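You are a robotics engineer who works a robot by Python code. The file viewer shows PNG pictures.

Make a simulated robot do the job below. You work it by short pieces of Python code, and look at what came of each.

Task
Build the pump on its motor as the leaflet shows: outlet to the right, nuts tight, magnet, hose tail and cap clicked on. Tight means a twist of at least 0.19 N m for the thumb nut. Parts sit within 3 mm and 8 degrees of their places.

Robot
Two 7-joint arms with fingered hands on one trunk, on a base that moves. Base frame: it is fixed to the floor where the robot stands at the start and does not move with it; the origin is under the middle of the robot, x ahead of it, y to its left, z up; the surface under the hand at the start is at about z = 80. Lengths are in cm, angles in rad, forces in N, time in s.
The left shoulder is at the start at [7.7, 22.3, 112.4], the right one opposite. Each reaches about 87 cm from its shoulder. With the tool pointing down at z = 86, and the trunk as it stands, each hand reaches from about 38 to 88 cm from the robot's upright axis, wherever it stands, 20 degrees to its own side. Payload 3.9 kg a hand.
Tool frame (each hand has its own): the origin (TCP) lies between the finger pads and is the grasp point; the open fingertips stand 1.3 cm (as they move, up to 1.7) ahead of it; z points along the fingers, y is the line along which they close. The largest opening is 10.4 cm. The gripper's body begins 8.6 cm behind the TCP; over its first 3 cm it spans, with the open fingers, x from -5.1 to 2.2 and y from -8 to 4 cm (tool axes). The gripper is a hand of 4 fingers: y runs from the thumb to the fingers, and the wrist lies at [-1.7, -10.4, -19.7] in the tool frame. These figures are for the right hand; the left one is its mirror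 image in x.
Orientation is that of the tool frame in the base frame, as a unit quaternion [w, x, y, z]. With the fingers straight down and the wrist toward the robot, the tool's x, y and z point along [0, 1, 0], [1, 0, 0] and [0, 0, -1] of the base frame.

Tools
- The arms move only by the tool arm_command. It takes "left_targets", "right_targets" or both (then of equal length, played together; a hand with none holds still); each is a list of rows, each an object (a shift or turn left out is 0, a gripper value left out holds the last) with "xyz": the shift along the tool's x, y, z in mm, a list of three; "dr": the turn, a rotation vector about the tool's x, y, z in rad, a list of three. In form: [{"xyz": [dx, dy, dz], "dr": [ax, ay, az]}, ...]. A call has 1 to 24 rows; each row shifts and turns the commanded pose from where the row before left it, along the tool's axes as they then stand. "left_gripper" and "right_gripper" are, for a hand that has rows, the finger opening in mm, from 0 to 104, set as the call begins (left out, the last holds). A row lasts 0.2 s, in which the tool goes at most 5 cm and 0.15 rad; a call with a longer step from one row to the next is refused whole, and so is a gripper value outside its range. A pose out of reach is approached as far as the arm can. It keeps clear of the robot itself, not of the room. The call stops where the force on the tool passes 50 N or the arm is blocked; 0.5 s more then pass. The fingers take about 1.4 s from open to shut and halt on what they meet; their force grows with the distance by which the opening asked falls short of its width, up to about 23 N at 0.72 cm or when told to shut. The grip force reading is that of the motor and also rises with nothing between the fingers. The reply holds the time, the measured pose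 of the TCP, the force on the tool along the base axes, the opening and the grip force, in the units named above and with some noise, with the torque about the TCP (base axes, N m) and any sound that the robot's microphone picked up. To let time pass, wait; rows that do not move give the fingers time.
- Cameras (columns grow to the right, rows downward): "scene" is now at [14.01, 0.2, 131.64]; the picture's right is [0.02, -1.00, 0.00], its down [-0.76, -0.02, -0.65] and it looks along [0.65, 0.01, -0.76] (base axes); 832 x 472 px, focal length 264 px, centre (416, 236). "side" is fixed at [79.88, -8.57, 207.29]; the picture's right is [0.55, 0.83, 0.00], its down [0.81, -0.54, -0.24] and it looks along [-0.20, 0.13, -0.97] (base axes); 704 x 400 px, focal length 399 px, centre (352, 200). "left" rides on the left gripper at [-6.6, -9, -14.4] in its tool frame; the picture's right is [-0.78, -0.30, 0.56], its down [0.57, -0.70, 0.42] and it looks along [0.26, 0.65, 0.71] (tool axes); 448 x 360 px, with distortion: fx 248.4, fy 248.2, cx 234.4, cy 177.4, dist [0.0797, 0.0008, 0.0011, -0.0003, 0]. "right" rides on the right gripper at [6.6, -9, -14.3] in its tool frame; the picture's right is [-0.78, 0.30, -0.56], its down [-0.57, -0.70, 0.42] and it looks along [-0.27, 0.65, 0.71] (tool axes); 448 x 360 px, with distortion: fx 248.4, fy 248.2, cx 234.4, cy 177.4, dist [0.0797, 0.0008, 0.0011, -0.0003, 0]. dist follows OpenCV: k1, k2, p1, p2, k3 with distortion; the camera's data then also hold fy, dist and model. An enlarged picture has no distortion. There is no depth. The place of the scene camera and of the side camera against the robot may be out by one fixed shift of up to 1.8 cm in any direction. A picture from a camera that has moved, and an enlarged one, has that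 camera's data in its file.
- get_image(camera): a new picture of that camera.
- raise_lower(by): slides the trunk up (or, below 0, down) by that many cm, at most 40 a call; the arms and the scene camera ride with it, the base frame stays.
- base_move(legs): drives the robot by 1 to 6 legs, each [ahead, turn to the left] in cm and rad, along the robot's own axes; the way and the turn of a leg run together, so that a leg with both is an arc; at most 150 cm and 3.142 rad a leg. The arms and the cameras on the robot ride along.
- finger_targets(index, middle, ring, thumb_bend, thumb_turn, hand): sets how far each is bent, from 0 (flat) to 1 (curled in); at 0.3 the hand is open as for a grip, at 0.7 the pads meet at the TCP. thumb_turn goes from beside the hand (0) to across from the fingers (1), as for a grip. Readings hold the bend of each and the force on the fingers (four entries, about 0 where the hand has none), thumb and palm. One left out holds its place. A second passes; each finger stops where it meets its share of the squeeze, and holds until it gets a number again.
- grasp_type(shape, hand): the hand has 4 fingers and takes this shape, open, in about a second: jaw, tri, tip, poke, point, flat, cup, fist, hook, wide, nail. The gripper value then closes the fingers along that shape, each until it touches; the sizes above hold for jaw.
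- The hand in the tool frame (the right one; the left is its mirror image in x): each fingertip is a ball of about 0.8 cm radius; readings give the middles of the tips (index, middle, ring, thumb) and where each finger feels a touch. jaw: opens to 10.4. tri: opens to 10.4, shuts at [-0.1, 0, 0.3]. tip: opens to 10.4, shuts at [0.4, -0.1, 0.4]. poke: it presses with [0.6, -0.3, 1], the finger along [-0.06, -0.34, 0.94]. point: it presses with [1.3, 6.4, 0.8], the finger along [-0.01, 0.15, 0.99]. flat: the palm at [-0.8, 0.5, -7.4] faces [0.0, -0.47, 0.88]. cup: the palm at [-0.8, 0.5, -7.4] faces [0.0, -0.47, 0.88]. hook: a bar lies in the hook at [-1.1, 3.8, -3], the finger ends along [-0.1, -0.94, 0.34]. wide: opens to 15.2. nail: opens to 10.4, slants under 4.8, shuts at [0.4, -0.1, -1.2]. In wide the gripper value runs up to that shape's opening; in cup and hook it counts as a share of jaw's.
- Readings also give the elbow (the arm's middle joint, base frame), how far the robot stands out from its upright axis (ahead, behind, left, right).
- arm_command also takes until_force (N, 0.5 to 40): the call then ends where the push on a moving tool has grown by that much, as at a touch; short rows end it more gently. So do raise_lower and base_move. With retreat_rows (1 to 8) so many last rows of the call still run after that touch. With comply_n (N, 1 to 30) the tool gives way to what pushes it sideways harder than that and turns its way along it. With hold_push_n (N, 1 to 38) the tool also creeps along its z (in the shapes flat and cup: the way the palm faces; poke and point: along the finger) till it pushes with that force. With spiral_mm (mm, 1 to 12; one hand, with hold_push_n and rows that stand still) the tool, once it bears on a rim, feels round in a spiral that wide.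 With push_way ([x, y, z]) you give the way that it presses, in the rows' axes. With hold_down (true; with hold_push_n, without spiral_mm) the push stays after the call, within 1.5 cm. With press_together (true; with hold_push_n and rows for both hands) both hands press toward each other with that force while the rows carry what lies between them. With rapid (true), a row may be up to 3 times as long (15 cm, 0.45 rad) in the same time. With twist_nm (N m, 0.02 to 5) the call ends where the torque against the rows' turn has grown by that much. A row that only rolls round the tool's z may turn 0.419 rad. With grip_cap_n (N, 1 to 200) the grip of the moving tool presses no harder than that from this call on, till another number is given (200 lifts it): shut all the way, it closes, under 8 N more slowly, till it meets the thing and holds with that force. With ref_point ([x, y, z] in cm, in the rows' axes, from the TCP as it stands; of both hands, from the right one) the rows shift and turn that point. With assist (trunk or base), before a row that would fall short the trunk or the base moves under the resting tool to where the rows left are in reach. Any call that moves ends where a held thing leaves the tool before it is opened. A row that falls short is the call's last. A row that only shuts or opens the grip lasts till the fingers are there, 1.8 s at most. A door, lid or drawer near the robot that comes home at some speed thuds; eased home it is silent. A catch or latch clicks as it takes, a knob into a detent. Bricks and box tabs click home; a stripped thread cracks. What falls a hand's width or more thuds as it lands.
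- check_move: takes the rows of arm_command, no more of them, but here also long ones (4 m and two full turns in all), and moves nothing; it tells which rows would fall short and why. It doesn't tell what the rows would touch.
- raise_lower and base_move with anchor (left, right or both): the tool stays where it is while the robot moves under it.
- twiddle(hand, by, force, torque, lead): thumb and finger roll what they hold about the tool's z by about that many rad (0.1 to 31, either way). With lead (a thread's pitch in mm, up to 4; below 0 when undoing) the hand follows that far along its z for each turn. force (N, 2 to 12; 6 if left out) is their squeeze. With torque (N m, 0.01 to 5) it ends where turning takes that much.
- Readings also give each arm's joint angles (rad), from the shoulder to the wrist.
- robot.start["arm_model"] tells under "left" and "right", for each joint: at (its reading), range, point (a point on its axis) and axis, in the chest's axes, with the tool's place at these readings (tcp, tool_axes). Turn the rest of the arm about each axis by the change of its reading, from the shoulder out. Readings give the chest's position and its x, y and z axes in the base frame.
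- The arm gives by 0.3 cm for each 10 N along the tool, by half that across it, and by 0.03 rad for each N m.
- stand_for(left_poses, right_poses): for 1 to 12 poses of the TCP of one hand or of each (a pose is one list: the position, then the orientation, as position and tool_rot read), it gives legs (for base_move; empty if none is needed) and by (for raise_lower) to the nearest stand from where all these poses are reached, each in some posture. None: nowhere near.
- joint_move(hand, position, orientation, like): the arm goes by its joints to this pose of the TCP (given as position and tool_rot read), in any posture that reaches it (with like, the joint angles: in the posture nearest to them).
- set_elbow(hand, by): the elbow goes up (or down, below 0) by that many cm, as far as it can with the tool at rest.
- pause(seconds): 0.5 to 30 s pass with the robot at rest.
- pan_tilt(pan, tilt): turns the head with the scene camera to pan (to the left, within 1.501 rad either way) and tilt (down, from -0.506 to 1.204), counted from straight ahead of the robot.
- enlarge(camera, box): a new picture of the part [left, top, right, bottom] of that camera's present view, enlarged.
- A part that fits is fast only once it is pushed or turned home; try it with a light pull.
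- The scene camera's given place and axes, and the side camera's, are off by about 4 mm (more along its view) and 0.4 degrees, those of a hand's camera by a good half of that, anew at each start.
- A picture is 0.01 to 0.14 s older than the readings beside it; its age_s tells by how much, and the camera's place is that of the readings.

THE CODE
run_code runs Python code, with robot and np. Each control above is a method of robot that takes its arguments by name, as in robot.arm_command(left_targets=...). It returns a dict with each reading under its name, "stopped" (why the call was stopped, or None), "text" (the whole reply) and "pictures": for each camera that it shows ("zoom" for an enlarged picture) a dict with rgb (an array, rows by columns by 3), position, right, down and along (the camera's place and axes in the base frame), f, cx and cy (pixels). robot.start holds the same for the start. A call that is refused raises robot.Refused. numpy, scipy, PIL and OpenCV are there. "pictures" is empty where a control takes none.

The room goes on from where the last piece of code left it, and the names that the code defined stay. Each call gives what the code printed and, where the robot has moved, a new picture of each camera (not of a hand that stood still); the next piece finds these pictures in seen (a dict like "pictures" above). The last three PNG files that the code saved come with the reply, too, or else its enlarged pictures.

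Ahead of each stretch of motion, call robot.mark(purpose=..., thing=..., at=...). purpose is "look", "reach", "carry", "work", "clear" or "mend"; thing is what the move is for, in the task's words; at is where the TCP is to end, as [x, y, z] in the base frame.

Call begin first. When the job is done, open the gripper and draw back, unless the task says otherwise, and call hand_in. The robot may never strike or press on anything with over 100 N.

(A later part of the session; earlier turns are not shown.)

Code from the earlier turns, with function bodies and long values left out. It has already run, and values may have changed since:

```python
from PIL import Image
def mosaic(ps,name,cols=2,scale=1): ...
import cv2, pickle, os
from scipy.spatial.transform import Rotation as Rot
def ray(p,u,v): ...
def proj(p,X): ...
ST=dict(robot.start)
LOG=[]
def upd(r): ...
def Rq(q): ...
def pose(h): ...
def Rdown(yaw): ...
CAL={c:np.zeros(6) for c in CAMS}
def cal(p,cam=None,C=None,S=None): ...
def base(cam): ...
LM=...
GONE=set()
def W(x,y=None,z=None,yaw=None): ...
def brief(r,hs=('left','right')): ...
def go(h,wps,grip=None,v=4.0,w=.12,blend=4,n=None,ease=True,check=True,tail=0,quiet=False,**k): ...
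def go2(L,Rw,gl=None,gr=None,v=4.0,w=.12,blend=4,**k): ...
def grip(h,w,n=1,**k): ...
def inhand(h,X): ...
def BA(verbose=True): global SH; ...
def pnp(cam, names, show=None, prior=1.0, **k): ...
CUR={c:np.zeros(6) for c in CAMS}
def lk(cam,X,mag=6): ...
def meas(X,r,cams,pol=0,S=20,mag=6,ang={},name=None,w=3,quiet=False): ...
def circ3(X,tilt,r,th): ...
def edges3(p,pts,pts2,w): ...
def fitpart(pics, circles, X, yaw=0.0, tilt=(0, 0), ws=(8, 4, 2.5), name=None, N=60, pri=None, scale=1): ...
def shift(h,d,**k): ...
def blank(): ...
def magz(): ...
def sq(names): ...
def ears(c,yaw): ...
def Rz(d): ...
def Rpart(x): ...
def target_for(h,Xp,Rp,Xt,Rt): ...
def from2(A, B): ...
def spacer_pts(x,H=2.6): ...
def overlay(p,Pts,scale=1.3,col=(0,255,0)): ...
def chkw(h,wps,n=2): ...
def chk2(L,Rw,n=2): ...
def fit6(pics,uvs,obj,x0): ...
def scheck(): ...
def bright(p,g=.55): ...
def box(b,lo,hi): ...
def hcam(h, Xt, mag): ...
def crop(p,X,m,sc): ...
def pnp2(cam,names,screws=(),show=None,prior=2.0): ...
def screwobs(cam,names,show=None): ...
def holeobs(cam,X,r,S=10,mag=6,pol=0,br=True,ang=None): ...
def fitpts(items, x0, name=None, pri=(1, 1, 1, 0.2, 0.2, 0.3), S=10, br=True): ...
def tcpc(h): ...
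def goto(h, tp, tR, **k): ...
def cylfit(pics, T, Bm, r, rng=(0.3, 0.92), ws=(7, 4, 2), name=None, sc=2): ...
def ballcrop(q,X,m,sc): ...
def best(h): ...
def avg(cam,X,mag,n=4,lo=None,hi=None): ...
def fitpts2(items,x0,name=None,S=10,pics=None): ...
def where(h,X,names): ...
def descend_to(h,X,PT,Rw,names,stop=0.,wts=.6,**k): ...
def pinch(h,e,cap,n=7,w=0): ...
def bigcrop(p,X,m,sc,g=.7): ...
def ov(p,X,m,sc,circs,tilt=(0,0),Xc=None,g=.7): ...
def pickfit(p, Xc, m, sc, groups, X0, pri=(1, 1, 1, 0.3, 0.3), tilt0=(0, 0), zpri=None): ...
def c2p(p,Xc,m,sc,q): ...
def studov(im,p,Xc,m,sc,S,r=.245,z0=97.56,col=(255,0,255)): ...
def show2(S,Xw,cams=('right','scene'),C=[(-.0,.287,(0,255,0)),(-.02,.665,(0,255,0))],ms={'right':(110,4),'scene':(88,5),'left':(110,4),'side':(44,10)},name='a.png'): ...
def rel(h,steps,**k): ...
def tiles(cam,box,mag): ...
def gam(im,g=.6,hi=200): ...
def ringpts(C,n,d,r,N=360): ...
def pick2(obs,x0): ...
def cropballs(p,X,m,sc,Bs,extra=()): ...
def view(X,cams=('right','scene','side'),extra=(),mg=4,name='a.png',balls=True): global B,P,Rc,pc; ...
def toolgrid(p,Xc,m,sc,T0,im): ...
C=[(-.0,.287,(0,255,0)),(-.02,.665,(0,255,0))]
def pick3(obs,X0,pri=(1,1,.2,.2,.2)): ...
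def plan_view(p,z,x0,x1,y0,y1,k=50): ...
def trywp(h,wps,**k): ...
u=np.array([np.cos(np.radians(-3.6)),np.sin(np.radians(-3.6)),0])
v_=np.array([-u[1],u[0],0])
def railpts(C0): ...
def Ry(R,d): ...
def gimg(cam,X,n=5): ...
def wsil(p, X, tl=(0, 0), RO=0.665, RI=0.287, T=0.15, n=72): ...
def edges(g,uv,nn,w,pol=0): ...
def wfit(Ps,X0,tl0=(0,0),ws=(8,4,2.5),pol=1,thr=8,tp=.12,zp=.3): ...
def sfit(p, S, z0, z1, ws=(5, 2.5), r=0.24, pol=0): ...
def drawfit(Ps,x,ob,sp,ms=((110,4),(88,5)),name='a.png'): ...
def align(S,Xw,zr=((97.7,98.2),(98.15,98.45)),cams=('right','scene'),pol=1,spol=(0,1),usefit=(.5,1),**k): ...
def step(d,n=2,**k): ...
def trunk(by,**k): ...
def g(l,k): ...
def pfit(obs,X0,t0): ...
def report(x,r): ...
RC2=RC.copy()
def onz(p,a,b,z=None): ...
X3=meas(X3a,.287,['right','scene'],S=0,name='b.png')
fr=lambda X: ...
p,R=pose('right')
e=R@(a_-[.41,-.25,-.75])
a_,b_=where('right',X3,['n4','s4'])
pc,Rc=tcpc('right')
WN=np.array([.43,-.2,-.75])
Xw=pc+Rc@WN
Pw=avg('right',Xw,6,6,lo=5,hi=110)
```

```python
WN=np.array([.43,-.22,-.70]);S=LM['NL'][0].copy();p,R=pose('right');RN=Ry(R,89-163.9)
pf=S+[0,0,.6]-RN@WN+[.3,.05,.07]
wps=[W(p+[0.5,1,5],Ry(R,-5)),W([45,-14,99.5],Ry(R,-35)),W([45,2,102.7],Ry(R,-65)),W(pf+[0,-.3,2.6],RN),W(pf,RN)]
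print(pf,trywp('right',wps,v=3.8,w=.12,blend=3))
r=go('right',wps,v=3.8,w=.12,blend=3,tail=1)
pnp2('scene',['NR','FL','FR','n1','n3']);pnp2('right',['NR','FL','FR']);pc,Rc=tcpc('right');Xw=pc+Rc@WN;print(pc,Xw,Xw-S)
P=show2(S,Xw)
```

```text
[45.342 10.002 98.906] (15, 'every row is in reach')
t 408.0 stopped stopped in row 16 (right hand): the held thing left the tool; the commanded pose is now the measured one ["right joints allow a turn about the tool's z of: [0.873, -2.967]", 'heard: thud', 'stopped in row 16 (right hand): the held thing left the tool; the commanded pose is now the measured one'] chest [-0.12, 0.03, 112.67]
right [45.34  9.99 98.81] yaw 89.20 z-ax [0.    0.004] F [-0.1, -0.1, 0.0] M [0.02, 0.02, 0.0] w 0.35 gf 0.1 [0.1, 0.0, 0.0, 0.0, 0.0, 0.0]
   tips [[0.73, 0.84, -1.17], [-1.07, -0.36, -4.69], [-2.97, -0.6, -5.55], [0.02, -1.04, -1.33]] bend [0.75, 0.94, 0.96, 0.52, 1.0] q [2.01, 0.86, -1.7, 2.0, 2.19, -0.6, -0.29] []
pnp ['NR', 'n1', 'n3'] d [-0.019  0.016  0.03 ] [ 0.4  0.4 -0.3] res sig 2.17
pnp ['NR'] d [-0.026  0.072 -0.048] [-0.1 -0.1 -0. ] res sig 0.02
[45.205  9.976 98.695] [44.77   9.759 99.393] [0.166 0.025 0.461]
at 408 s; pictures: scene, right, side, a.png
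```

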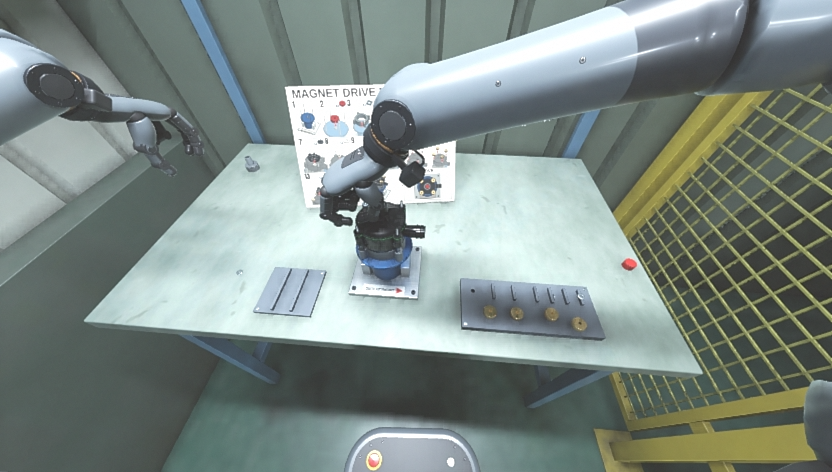

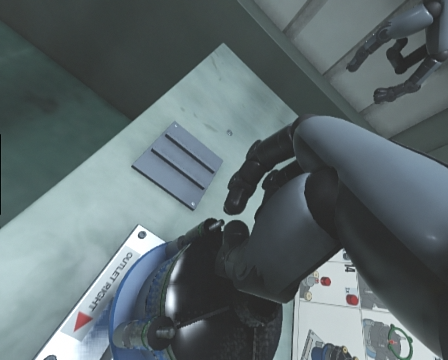

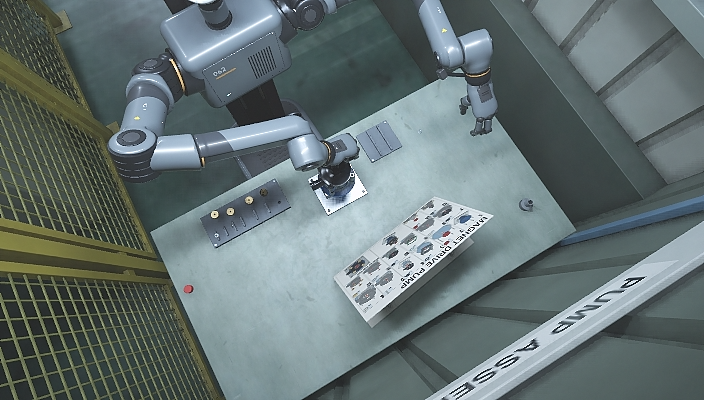

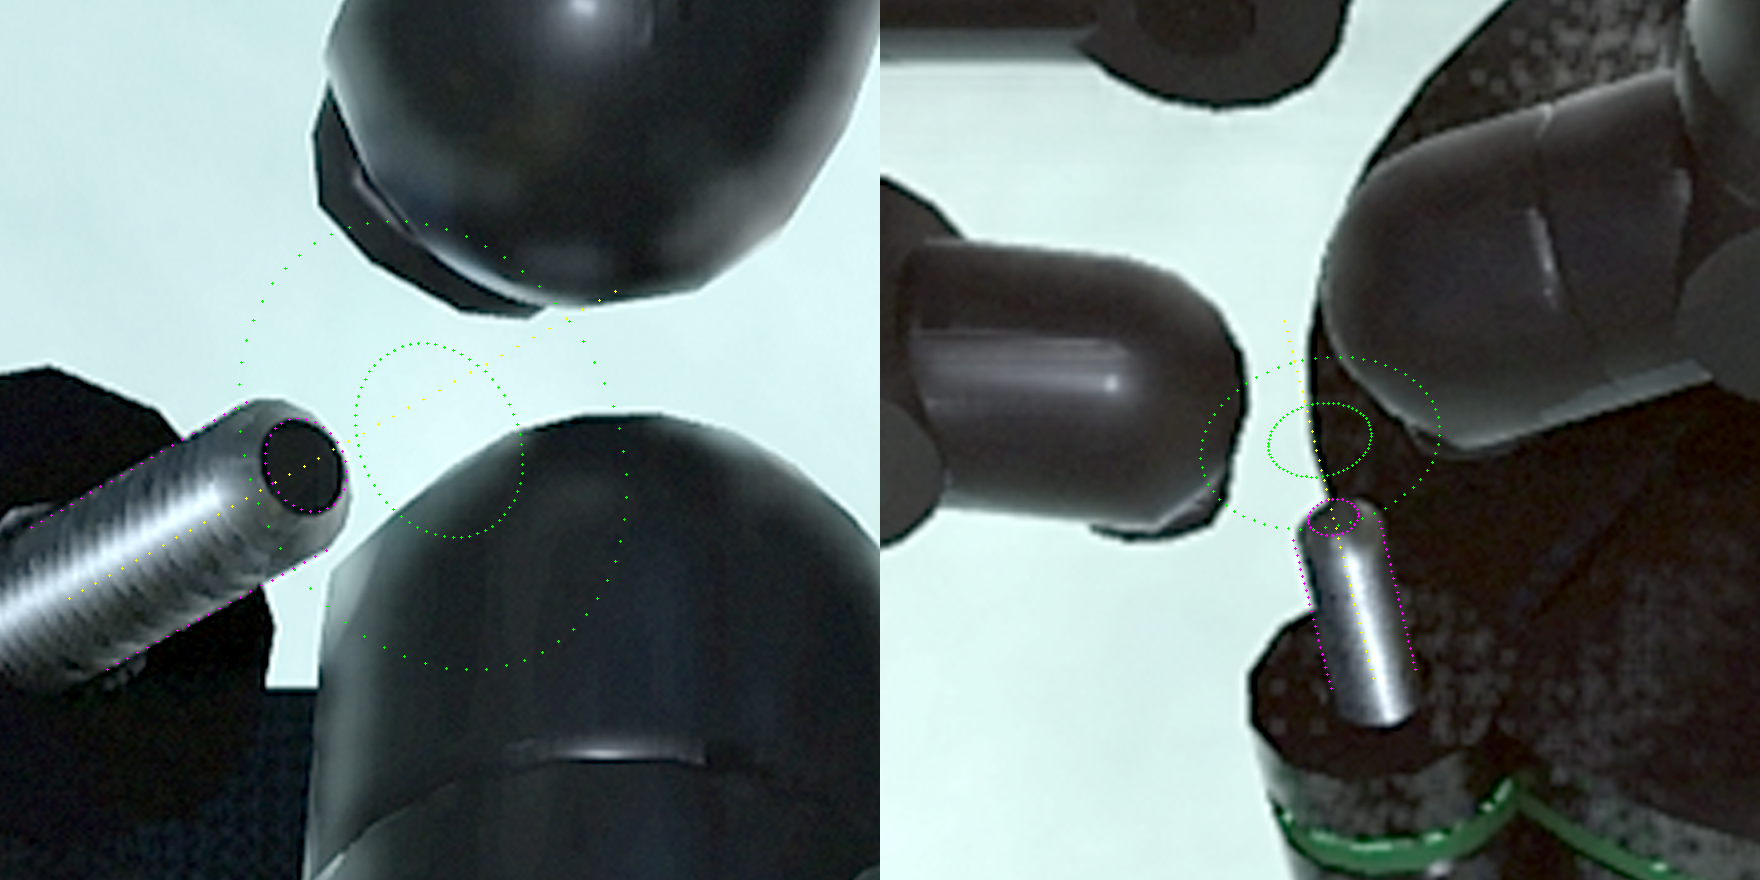

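```python
Xw0=Pw['position']*0
o=LOG[-2];print(o['clock'],o['right_position'])
# the picture taken after the lift
Xl=np.array([40.87,-29.82,84.03])
c0=None
import itertools
# centre that was used for the crop
Rl=Rq(o['right_tool_rot'])
b=Pw;Rcam=np.c_[b['right'],b['down'],b['along']]
Xc_=ray(Pw,Pw['rgb'].shape[1]/2,Pw['rgb'].shape[0]/2);print(Pw['rgb'].shape)
Xc_=Xc_[0]+Xc_[1]*17.6;print(Xc_,proj(Pw,Xc_))
obs=[(Pw,Xc_,75,6,0,.295,[(310,430),(330,360),(400,323),(470,340),(535,410),(563,490),(330,530),(370,585)]),
     (Pw,Xc_,75,6,-.025,.665,[(580,245),(640,320),(685,410),(703,490)]),
     (Pw,Xc_,75,6,-.125,.665,[(100,420),(115,320),(170,230),(250,170),(120,560),(170,660),(225,728)]),
     (Pw,Xc_,75,6,-.15,.287,[(380,355),(450,375),(495,440),(513,520)])]
x=pfit(obs,Xc_,[0,0]);nrm=Rot.from_rotvec([x[3],x[4],0]).as_matrix()[:,2];print('normal in tool',Rl.T@nrm)
ps=cal(base('scene'),'scene',CAL['scene']+CUR['scene']);Xt=onz(ps,240,272.5,80.2);print(Xt)
Xt=meas(Xt,.29,['scene','side','right'],S=14,name='b.png')
```

```text
404.1 [40.87, -29.82, 84.03]
(358, 448, 3)
[ 40.561 -30.36   84.597] [[224. 179.]]
[ 40.722 -30.518  84.799] [-0.522  0.403] 0.8494407929572702
normal in tool [-0.017  0.004 -1.   ]
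[46.682 39.948 80.2  ]
   scene [46.802 40.147 80.2  ] r 0.264 rms 0.23 n 63
   side [46.801 40.169 80.2  ] r 0.317 rms 0.11 n 72
   right [46.76  40.292 80.2  ] r 0.265 rms 0.17 n 57
  -> [46.778 40.154 80.253] gap [0.039 0.035 0.061]
at 408 s; pictures: b.png
```

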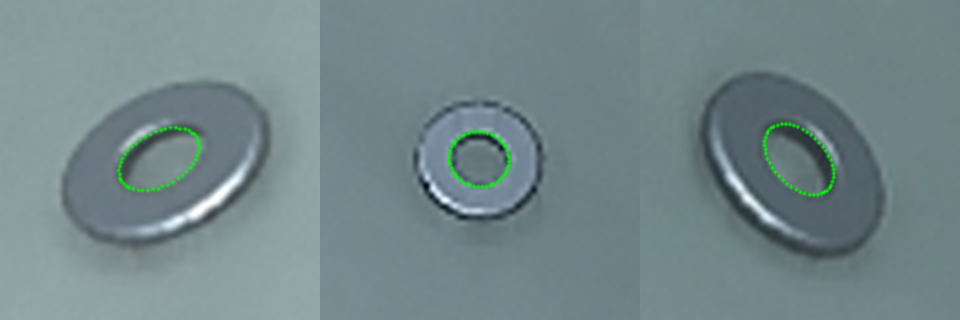

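```python
XT=np.array([46.80,40.16,80.19])
pnp2('right',['NR','NL']);pc,Rc=tcpc('right');print(pc,pose('right')[0],(pc+Rc@WN)-S)
Xk=pc+Rc@np.array([-1,1,-2.5]);Pk=avg('scene',Xk,6,4,lo=5,hi=150)
im=Pk['rgb'].copy();sc=2;im=cv2.resize(im,None,fx=sc,fy=sc,interpolation=cv2.INTER_CUBIC)
for xx,col in ((-.25,(255,0,0)),(-2.2,(0,255,0))):
    for yy in range(-1,7):
        for zz in range(-6,0):
            a=(proj(Pk,pc+Rc@np.array([xx,yy,zz]))[0]+.5)*sc;cv2.circle(im,(int(a[0]),int(a[1])),3,col,-1)
            if yy in(-1,6) or zz==-1: cv2.putText(im,'%d,%d'%(yy,zz),(int(a[0])+4,int(a[1])),0,.45,col,1)
Image.fromarray(im).save('a.png')
```

```text
pnp ['NR', 'NL'] d [-0.021  0.059 -0.068] [-0.2  0.3  0.4] res sig 0.23
[45.2    9.973 98.719] [45.34  9.99 98.81] [0.161 0.021 0.485]
at 408 s; pictures: a.png
```

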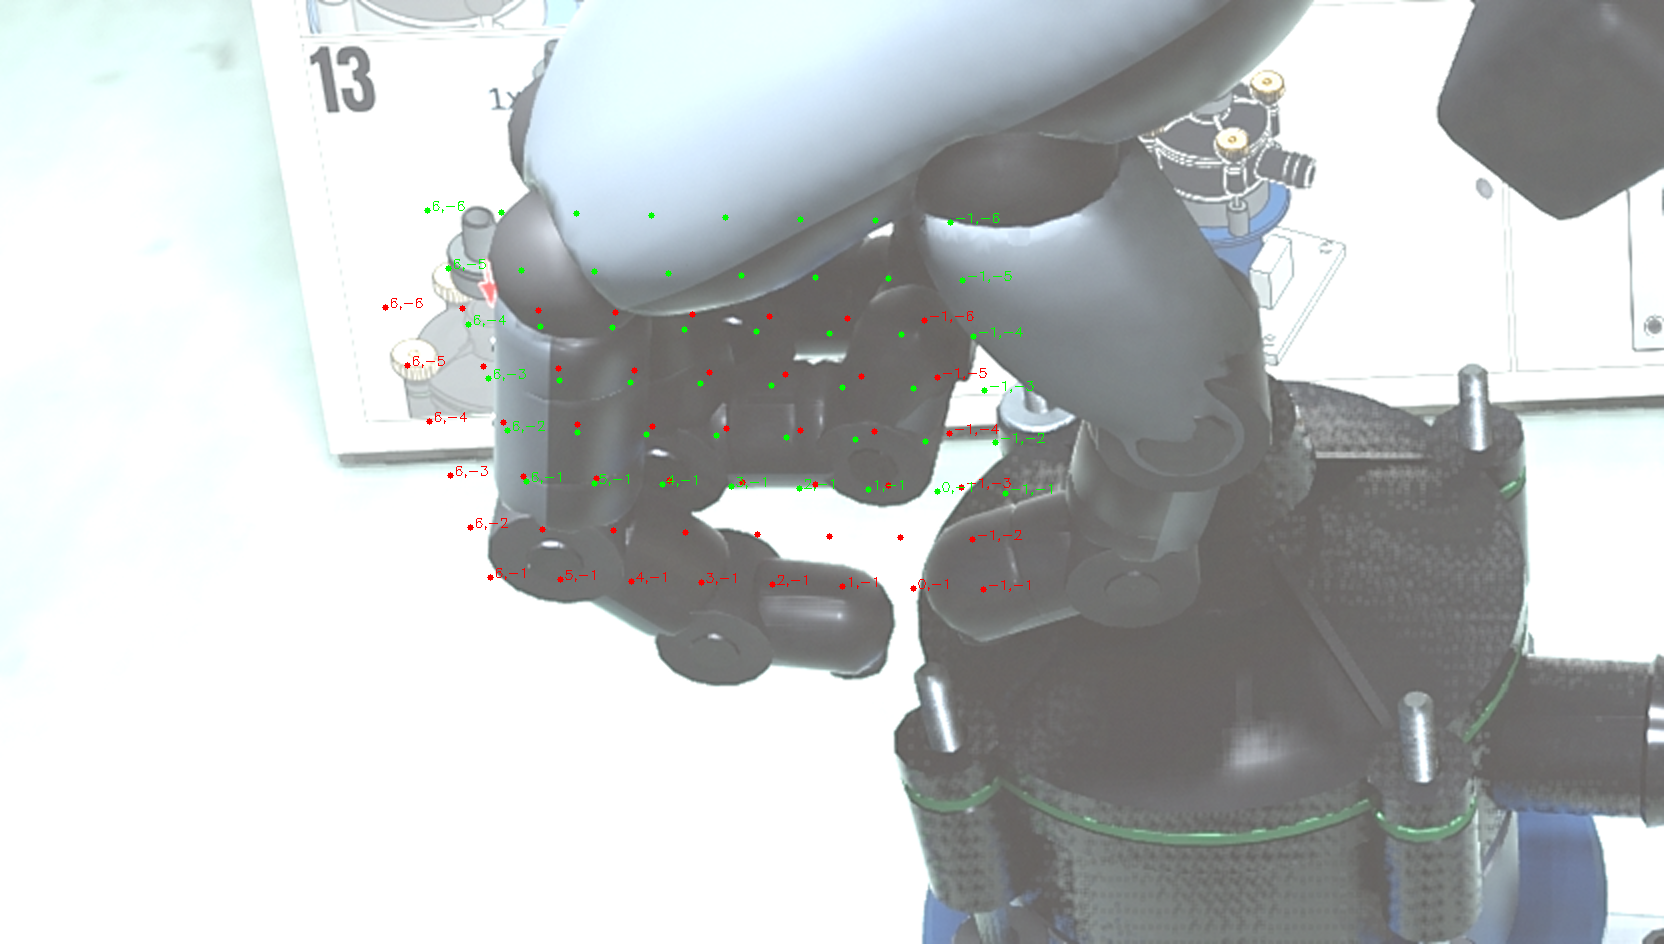

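```python
ps=cal(base('scene'),'scene',CAL['scene']+CUR['scene'])
for q in ((200,395),(165,470),(222,355)): print('wall foot',onz(ps,*q,0))
pL,RL_=pose('left');pR,RR=pose('right')
PWL=np.array([-.36,-.22,-.75]);RTL=Rdown(-55)@Rot.from_rotvec([-.02,0,0]).as_matrix()
ptl=XT-RTL@PWL
wl=[W(ptl+[2,1,8],Rdown(-42)),W(ptl+[0,0,2.2],RTL)]
print('left',trywp('left',wl))
RT=Rdown(164)@Rot.from_rotvec([-.02,0,0]).as_matrix()
TI=np.array([.70,1.17,-1.36])   # index ball in the camera-derived frame
B0=RC2+(-.1)*u+.75*v_+[0,0,1.0]
p0=B0-RT@TI+[.1,.2,.1];print(p0)
wr=[W(pR+[-.4,0,4],RR),W([44.5,1,103],Rdown(100)),W([43,-15,98],Rdown(135)),W(p0+[0,0,5],RT),W(p0+[0,0,1.],RT)]
print('right',trywp('right',wr))
blank()
```

```text
wall foot [34.746 92.506  0.   ]
wall foot [10.464 92.208  0.   ]
wall foot [51.212 91.135  0.   ]
left (9, 'every row is in reach')
[ 42.493 -27.249  82.297]
right (15, 'every row is in reach')
at 408 s; pictures: scene, side, z.png
```

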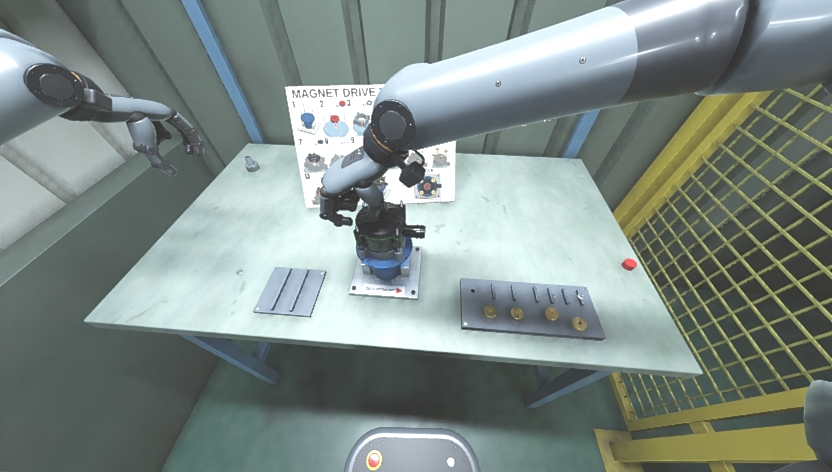

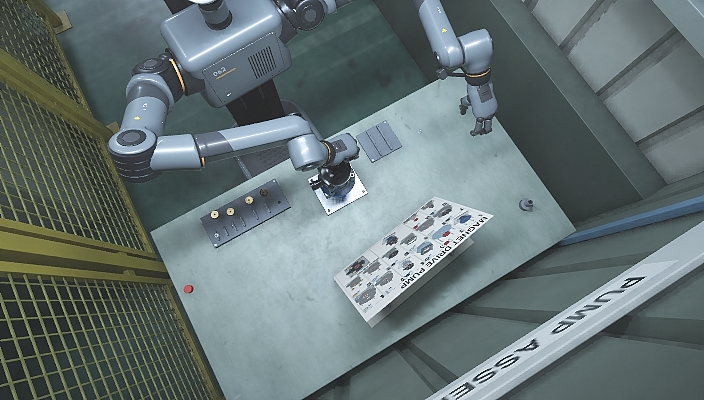

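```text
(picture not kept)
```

```python
robot.mark(purpose='mend',thing='steel washer',at=ptl.round(1).tolist())
r=upd(robot.grasp_type(shape='nail',hand='left'))
r=go2(wl,wr,gl=14.5,gr=13.5,v=4,blend=3)
LM['ft']=type(LM['n4'])([XT.copy(),.295,0])
def viewh(h,X,cams,mg=4,name='a.png',balls=True):
    global pc,Rc,P
    pc,Rc=tcpc(h);T=np.array(ST[h+'_fingertips']);B=[pc+Rc@(T[i]-[0.07*(1 if h=='right' else -1),.1,.14]) for i in(0,3)] if balls else []
    P={};ims=[]
    for c in cams:
        hand=c in('left','right');P[c]=avg(c,X,mg if hand else 6,2 if hand else 4,lo=5,hi=170)
        m=150 if hand else {'scene':112,'side':50}[c];sz=900 if len(cams)<3 else 660
        ims.append(cropballs(P[c],X,m,sz/2/m,B,[ringpts(X,np.array([0,0,1.]),0,.665,40)]))
    mosaic(ims,name,len(ims))
a_,b_=where('left',XT,['ft']);viewh('left',XT,('left','scene'))
```

```text
t 413.0 stopped None ["left joints allow a turn about the tool's z of: [2.618, -3.142]", "right joints allow a turn about the tool's z of: [1.92, -1.222]"] chest [-0.1, 0.08, 112.55]
left [47.14 40.3  81.63] yaw -55.34 z-ax [ 0.015 -0.021] F [0.0, 1.1, -0.1] M [-0.04, 0.0, -0.02] w 1.59 gf 0.0 [0.0, 0.0, 0.0, 0.0, 0.0, 0.1]
   tips [[-0.78, 1.41, -1.18], [1.13, -0.34, -4.51], [3.03, -0.69, -5.39], [-0.06, -1.57, -1.23]] bend [0.73, 0.93, 0.95, 0.5, 1.0] q [-0.15, 1.35, 0.04, 1.88, 1.81, -1.04, -0.85] []
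right [ 42.7  -27.27  83.27] yaw 164.06 z-ax [-0.024  0.005] F [-0.3, -0.1, -0.1] M [-0.03, 0.02, 0.01] w 1.14 gf 0.1 [0.0, 0.0, 0.1, 0.1, 0.0, 0.1]
   tips [[0.81, 1.38, -1.28], [-1.12, -0.34, -4.63], [-3.13, -0.59, -5.46], [0.02, -1.57, -1.29]] bend [0.73, 0.93, 0.95, 0.5, 1.0] q [1.39, 1.32, -1.6, 1.86, 2.21, -1.57, -2.18] []
pnp ['ft'] d [-0.039 -0.086  0.021] [ 0.2 -0.1  0. ] res sig 0.03
in tool: cam [-0.247 -0.263  1.399] read [-0.36  -0.115  1.437]
at 413 s; pictures: scene, right, left, side, a.png
```

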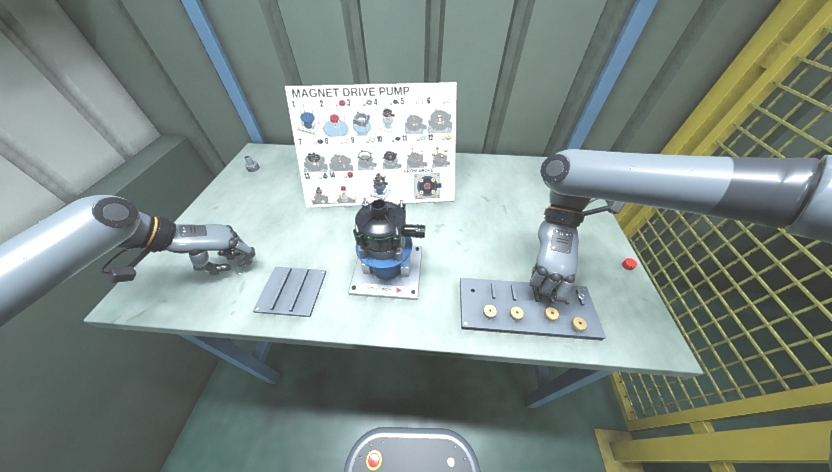

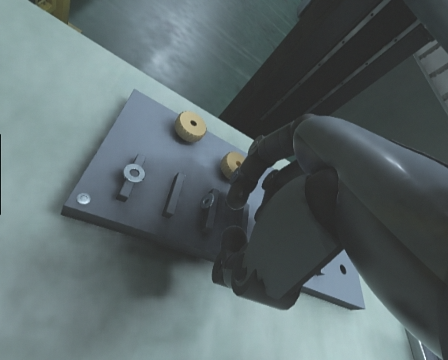

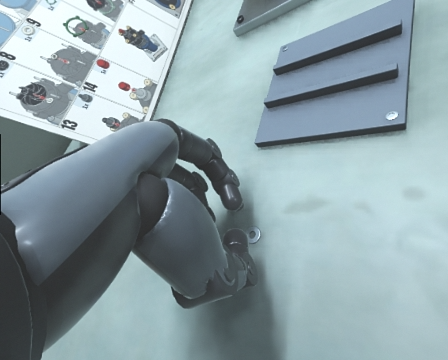

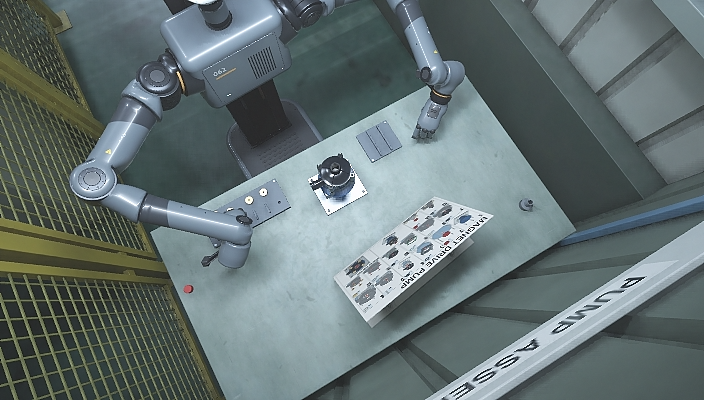

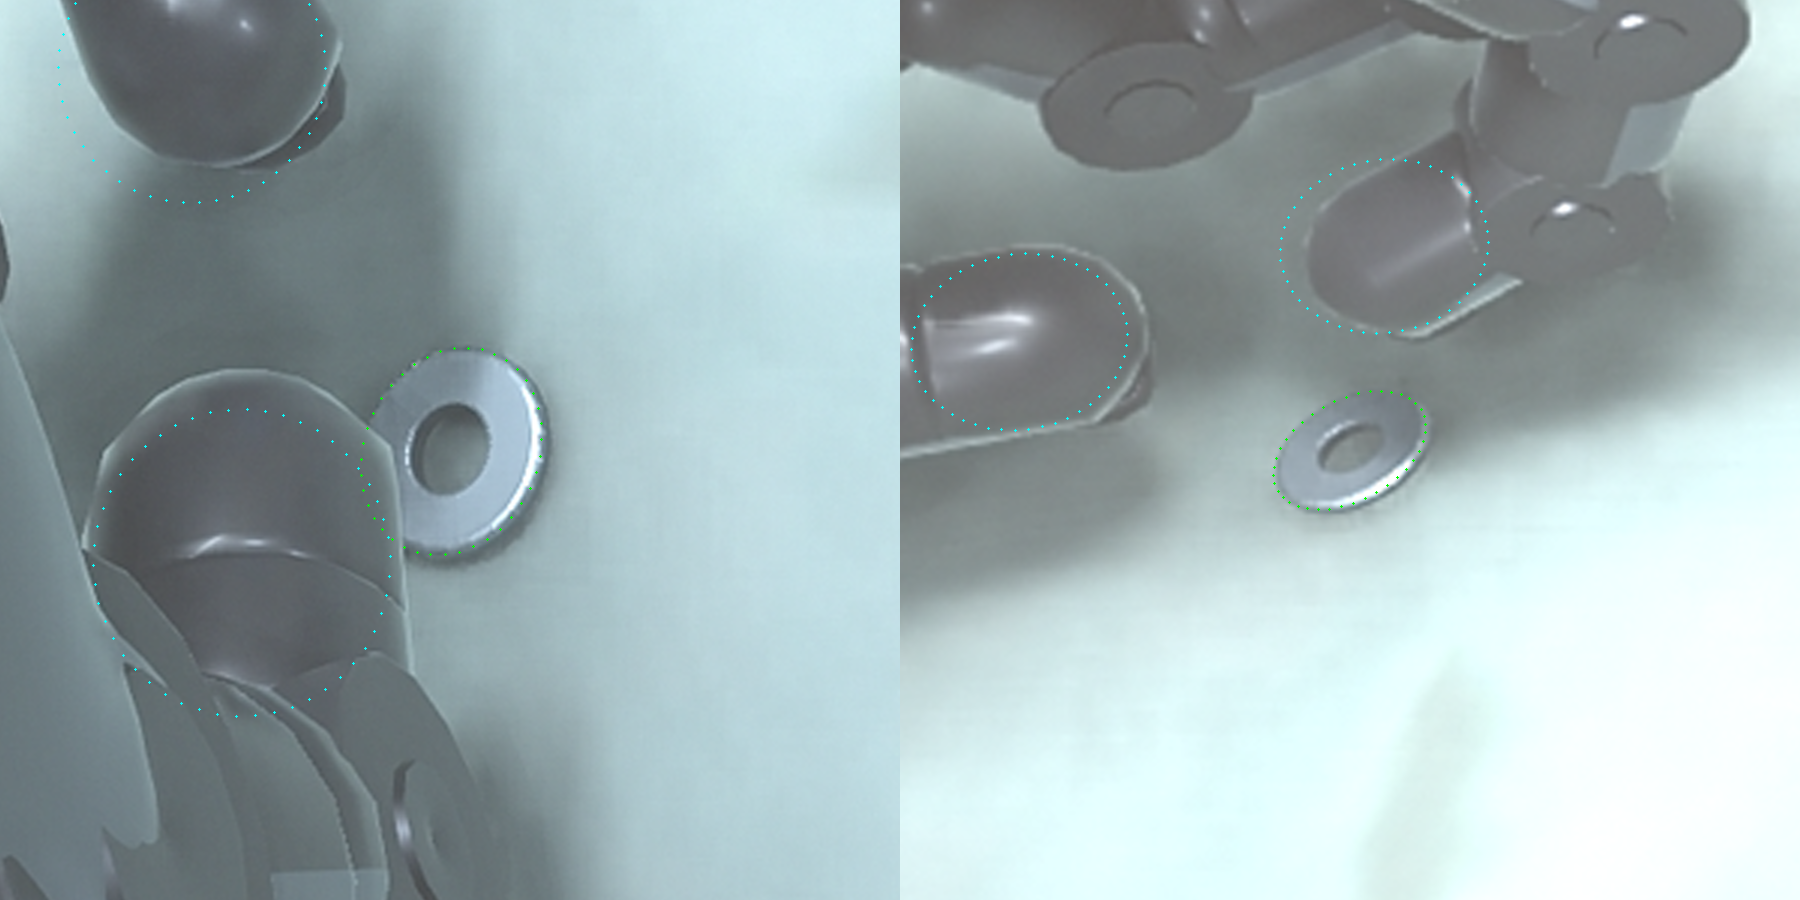

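```python
Xb=pc+Rc@np.array([-.35,-.2,-1.35]);J=[];y=[]
for c,sc,d in (('left',3,(15,-39)),('scene',4.02,(23,-4))):
    Jc=np.array([(proj(P[c],Xb+.01*Rc[:,i])[0]-proj(P[c],Xb)[0])*100*sc for i in range(3)]).T;J.append(Jc/3);y.append(np.array(d)/3)
J=np.vstack(J+[np.diag([5,5,12.])]);y=np.r_[np.concatenate(y),0,0,0];DL=np.linalg.lstsq(J,y,rcond=None)[0];print('left fingers vs drawn',DL,(J@DL-y)[:4])
PWL=np.array([-.33,-.22,-.75])+DL
p,R=pose('left');e=R@(a_-PWL);print(e)
r=rel('left',[e*[.7,.7,.3],e*[.3,.3,.3],e*[0,0,.25],e*[0,0,.15],[0,0,-.1],[0,0,-.1],[0,0,-.08]],until_force=3.5)
a_,b_=where('left',XT,['ft']);viewh('left',XT,('left','scene'),balls=False)
```

```text
left fingers vs drawn [-0.15   0.176 -0.002] [-1.283 -0.072  0.134  2.04 ]
[ 0.099  0.268 -2.155]
t 415.0 stopped stopped in row 6 (left hand): the force on the tool changed by as much as was asked; the commanded pose now lies on the row's line, as far along as the tool got ["left joints allow a turn about the tool's z of: [2.618, -2.443]", "stopped in row 6 (left hand): the force on the tool changed by as much as was asked; the commanded pose now lies on the row's line, as far along as the tool got"] chest [-0.08, 0.09, 112.66]
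left [47.22 40.58 79.6 ] yaw -55.34 z-ax [ 0.012 -0.019] F [0.0, -0.7, 1.9] M [-0.01, 0.03, 0.02] w 1.53 gf 0.1 [0.0, 0.0, 0.1, 0.0, 1.8, 0.0]
   tips [[-0.78, 1.41, -1.18], [1.13, -0.34, -4.51], [3.03, -0.69, -5.39], [-0.06, -1.57, -1.23]] bend [0.73, 0.93, 0.95, 0.5, 1.0] q [-0.13, 1.32, -0.03, 1.85, 1.8, -1.02, -0.88] [('left_touch', [None, None, None, [-0.58, -1.09, -0.31]])]
pnp ['ft'] d [-0.034 -0.053  0.01 ] [ 0.1 -0.1  0. ] res sig 0.02
in tool: cam [-0.484 -0.009 -0.527] read [-0.585  0.12  -0.587]
at 415 s; pictures: scene, left, side, a.png
```

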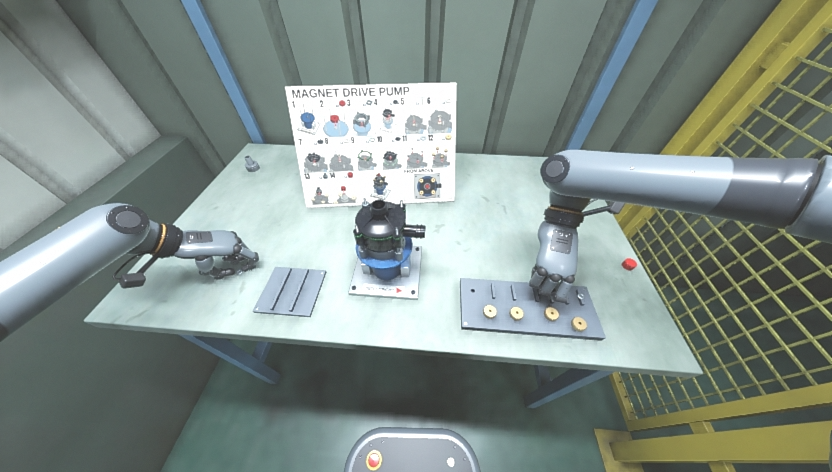

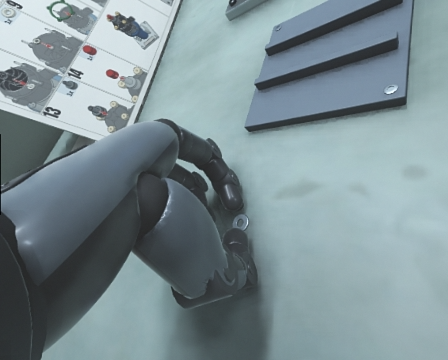

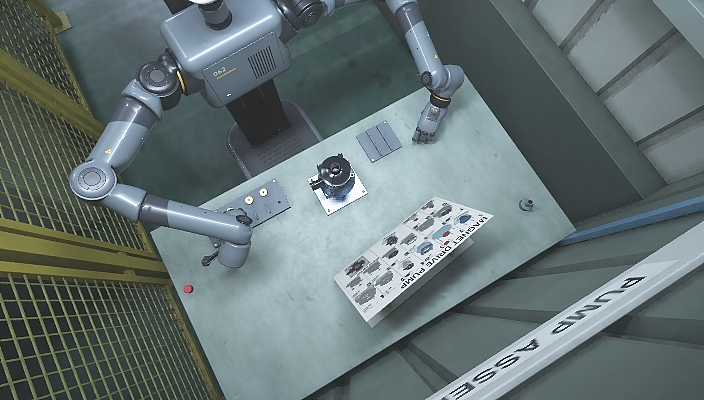

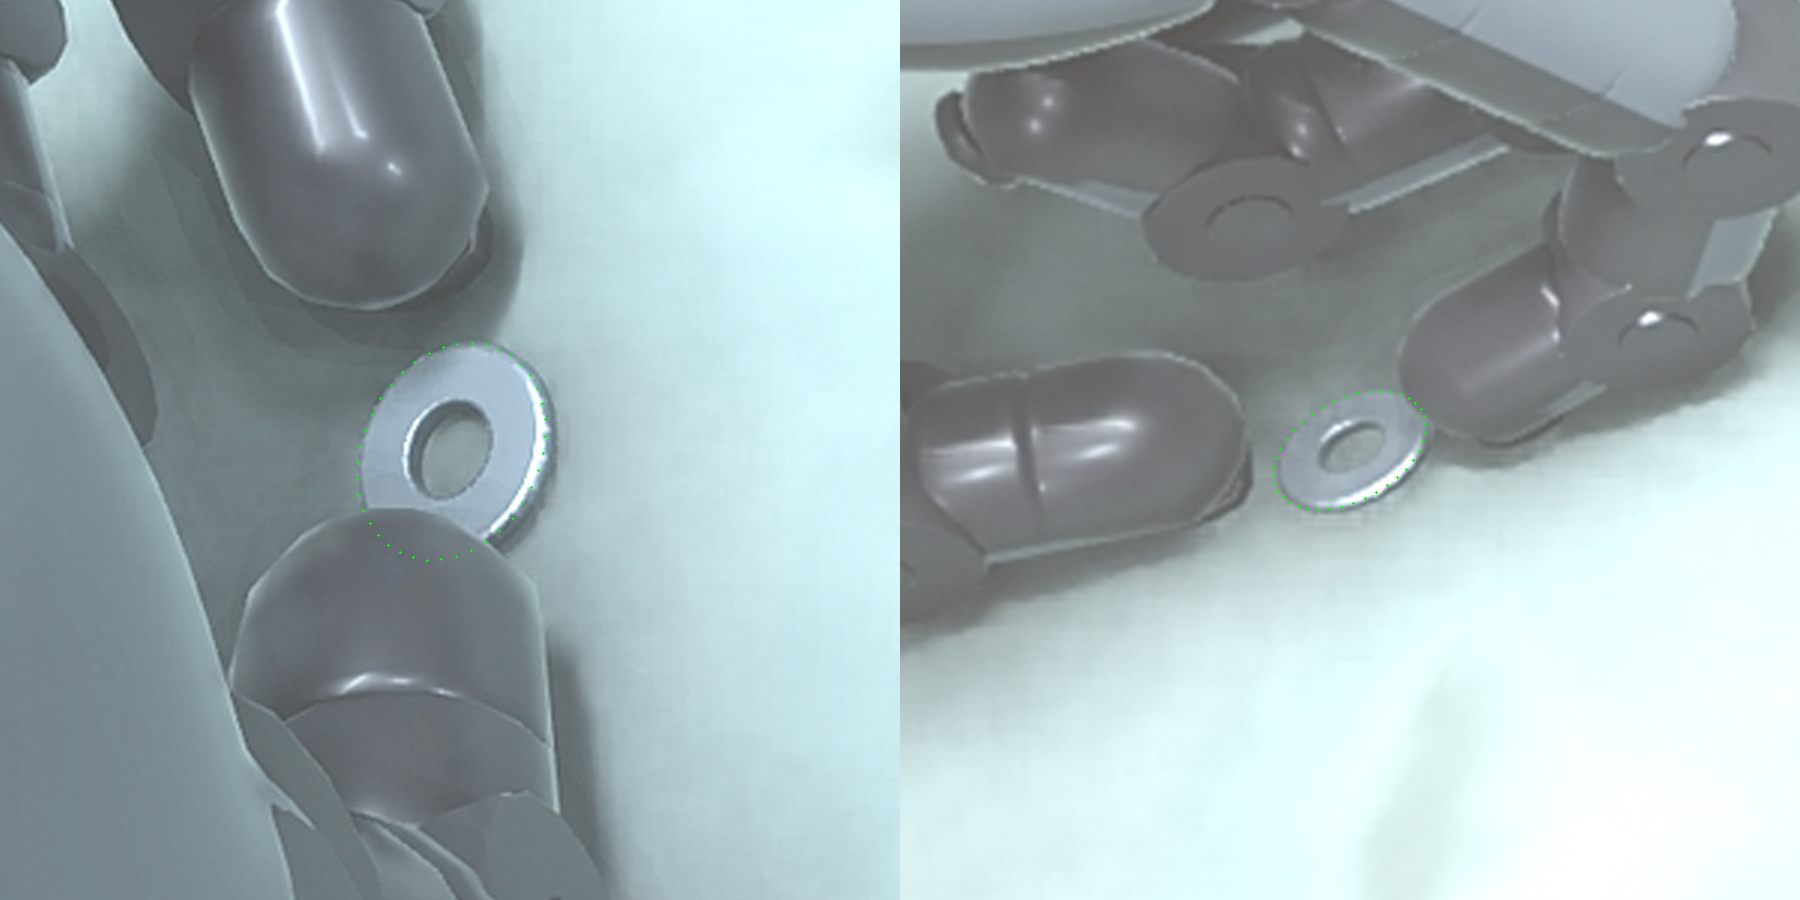

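```python
def step(d,n=2,h='right',**k):
    p0=pose(h)[0];r=rel(h,[np.array(d)/n]*n+[[0,0,0]],quiet=True,**k);print('t',r['clock'],r['stopped'],'moved',pose(h)[0]-p0,'F',ST[h+'_wrist_force'],'w',ST[h+'_grip_width'],ST[h+'_finger forces'],r.get(h+'_touch'));return r
p,R=pose('left');step(R@np.array([-.07,-.03,.09]),n=1,h='left')
a_,b_=where('left',XT,['ft']);viewh('left',XT,('left','scene'),balls=False)
```

```text
t 415.4 None moved [ 0.15 -0.19  0.06] F [0.0, 0.0, 2.7] w 1.55 [0.0, 0.0, 0.0, 0.0, 3.3, 0.0] [None, None, None, [-0.46, -1.16, -0.5]]
pnp ['ft'] d [ 0.055  0.034 -0.007] [-0.1  0.1 -0. ] res sig 0.02
in tool: cam [-0.431 -0.001 -0.551] read [-0.599 -0.123 -0.534]
at 415 s; pictures: scene, side, a.png
```

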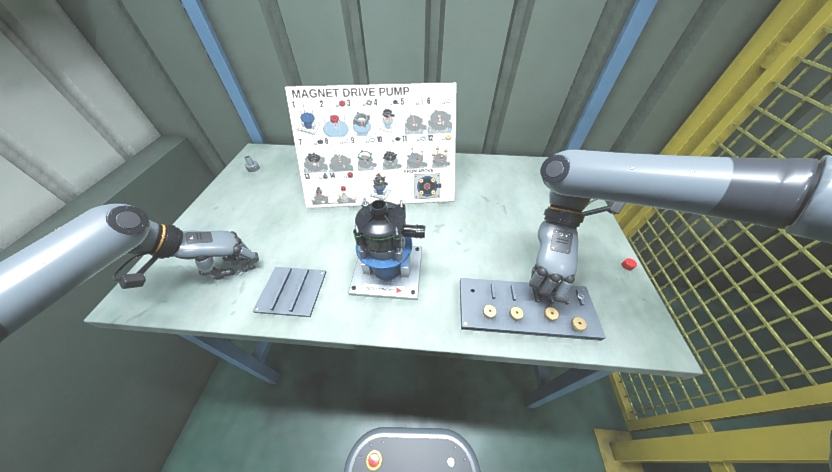

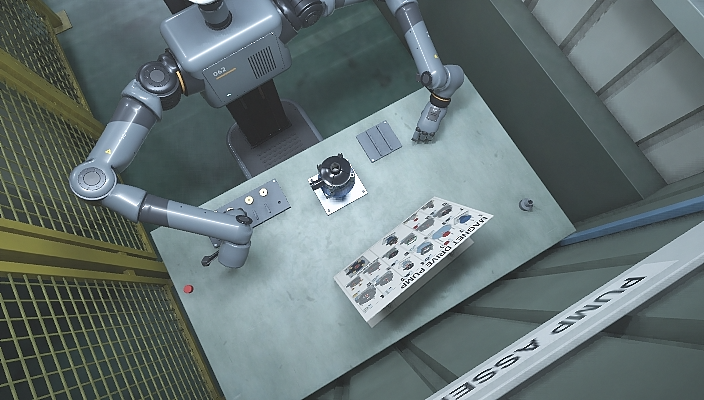

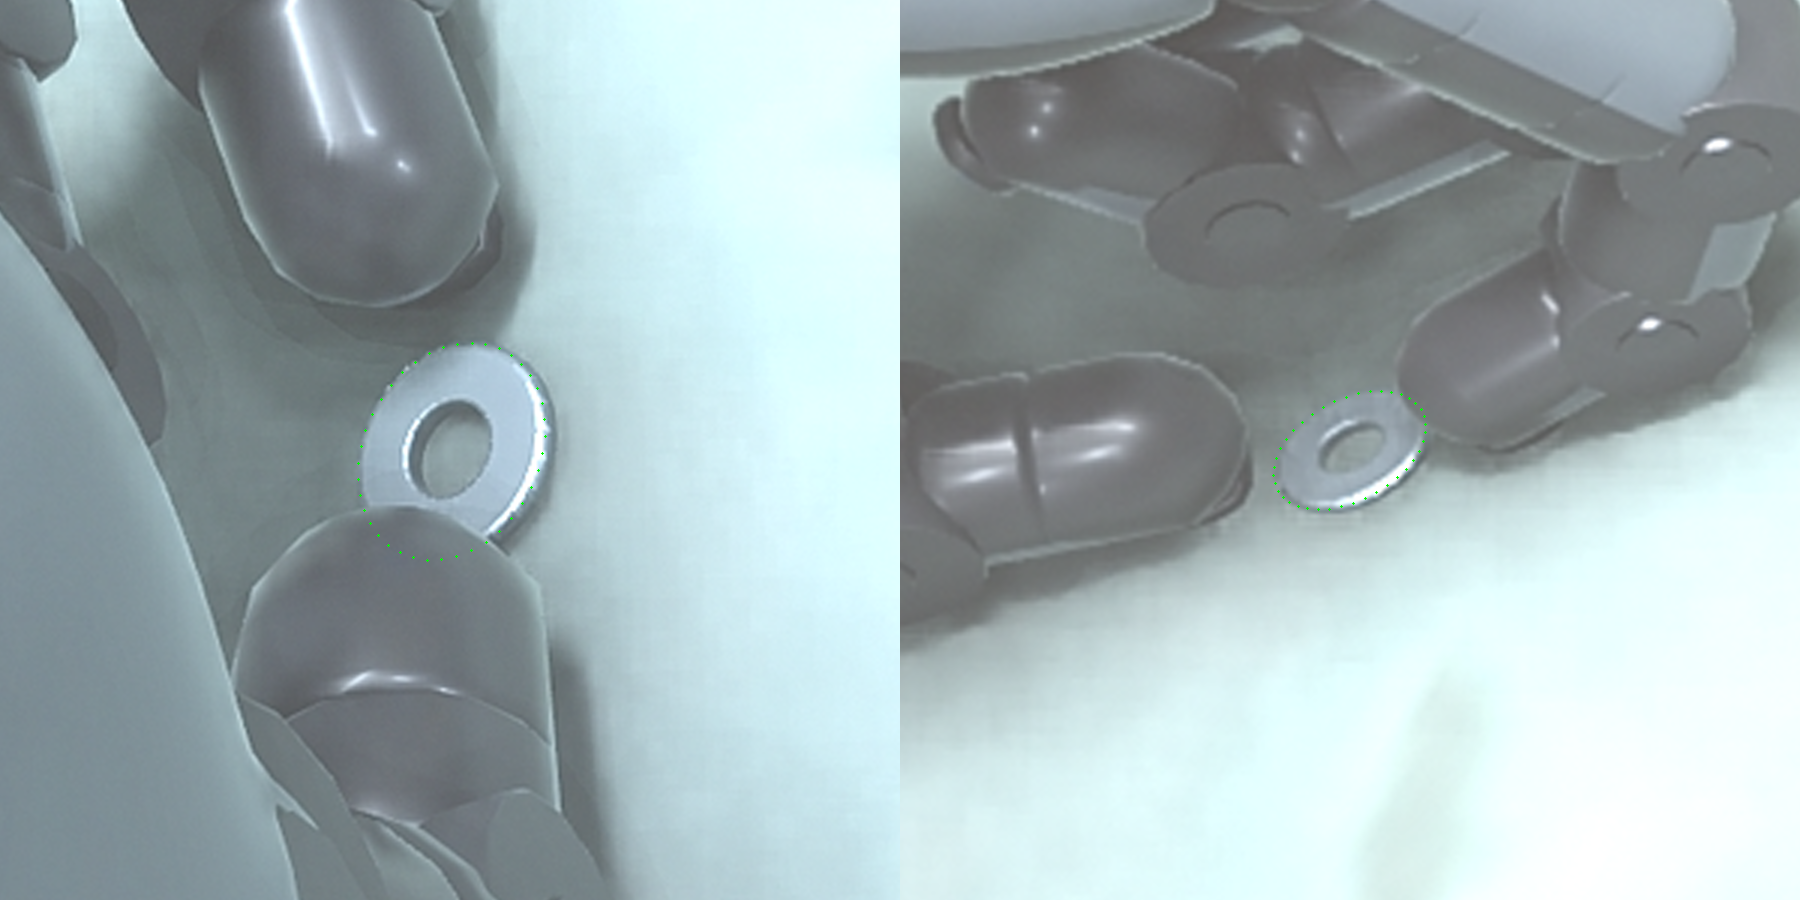

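```python
r=upd(robot.arm_command(left_targets=[{'xyz':[0,0,.45],'dr':[.028,0,0]},{'xyz':[0,0,0]}]));brief(r,['left']);blank()
```

```text
t 415.9 stopped None ["left joints allow a turn about the tool's z of: [2.618, -2.443]"] chest [-0.1, 0.08, 112.67]
left [47.23 40.44 79.64] yaw -55.20 z-ax [-0.003  0.003] F [-1.1, 0.1, 4.7] M [0.03, 0.01, -0.03] w 1.56 gf 0.0 [0.0, 0.0, 0.1, 0.0, 5.3, 0.0]
   tips [[-0.78, 1.41, -1.18], [1.13, -0.34, -4.51], [3.03, -0.69, -5.39], [-0.01, -1.58, -1.27]] bend [0.73, 0.93, 0.95, 0.5, 1.0] q [-0.11, 1.34, -0.05, 1.86, 1.77, -1.02, -0.86] [('left_touch', [None, None, None, [-0.49, -1.05, -0.39]])]
at 416 s; pictures: scene, side, z.png
```

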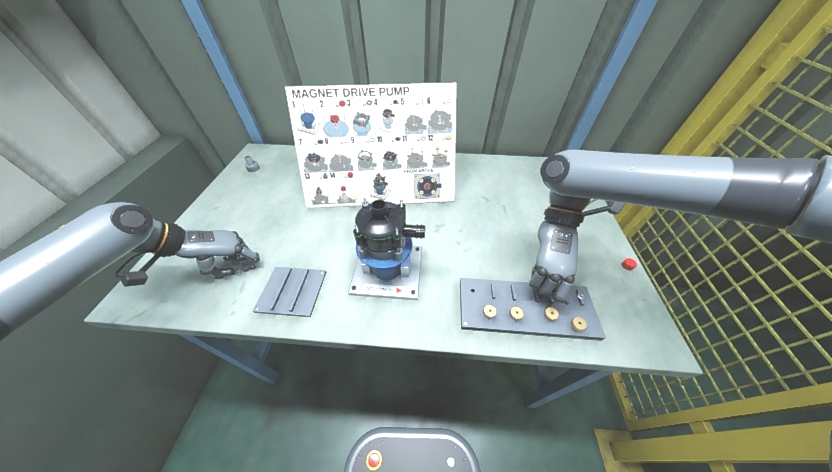

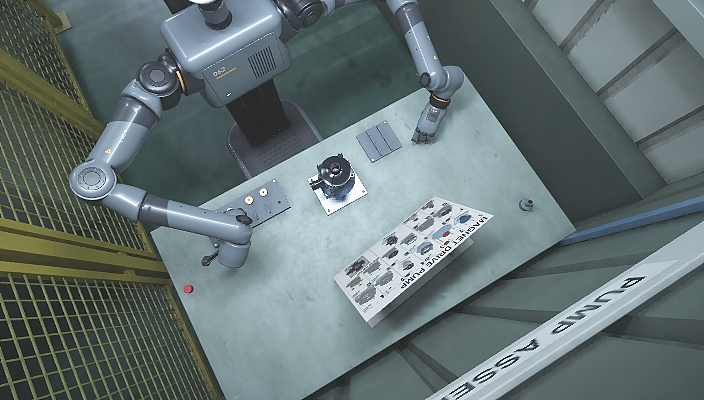

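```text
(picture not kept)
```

```python
r=upd(robot.arm_command(left_targets=[{'xyz':[0,0,0],'dr':[.04,0,0]},{'xyz':[0,0,0]}]));brief(r,['left'])
a_,b_=where('left',XT,['ft']);viewh('left',XT,('left','scene'),balls=False)
```

```text
t 416.8 stopped None ["left joints allow a turn about the tool's z of: [2.618, -2.443]"] chest [-0.11, 0.06, 112.66]
left [47.27 40.45 79.66] yaw -55.20 z-ax [-0.026  0.036] F [0.5, -0.6, 4.2] M [-0.02, 0.01, 0.01] w 1.49 gf 0.0 [2.9, 0.0, 0.1, 0.0, 2.1, 0.1]
   tips [[-0.75, 1.37, -1.17], [1.13, -0.34, -4.51], [3.03, -0.69, -5.39], [-0.11, -1.66, -1.32]] bend [0.73, 0.93, 0.95, 0.5, 1.0] q [-0.08, 1.35, -0.08, 1.87, 1.74, -1.03, -0.82] [('left_touch', [[-0.82, 1.42, -0.5], None, None, [-0.61, -1.1, -0.47]])]
pnp ['ft'] d [ 0.009  0.013 -0.003] [-0.  0. -0.] res sig 0.0
in tool: cam [-0.485 -0.187 -0.658] read [-0.552 -0.054 -0.528]
at 417 s; pictures: scene, side, a.png
```

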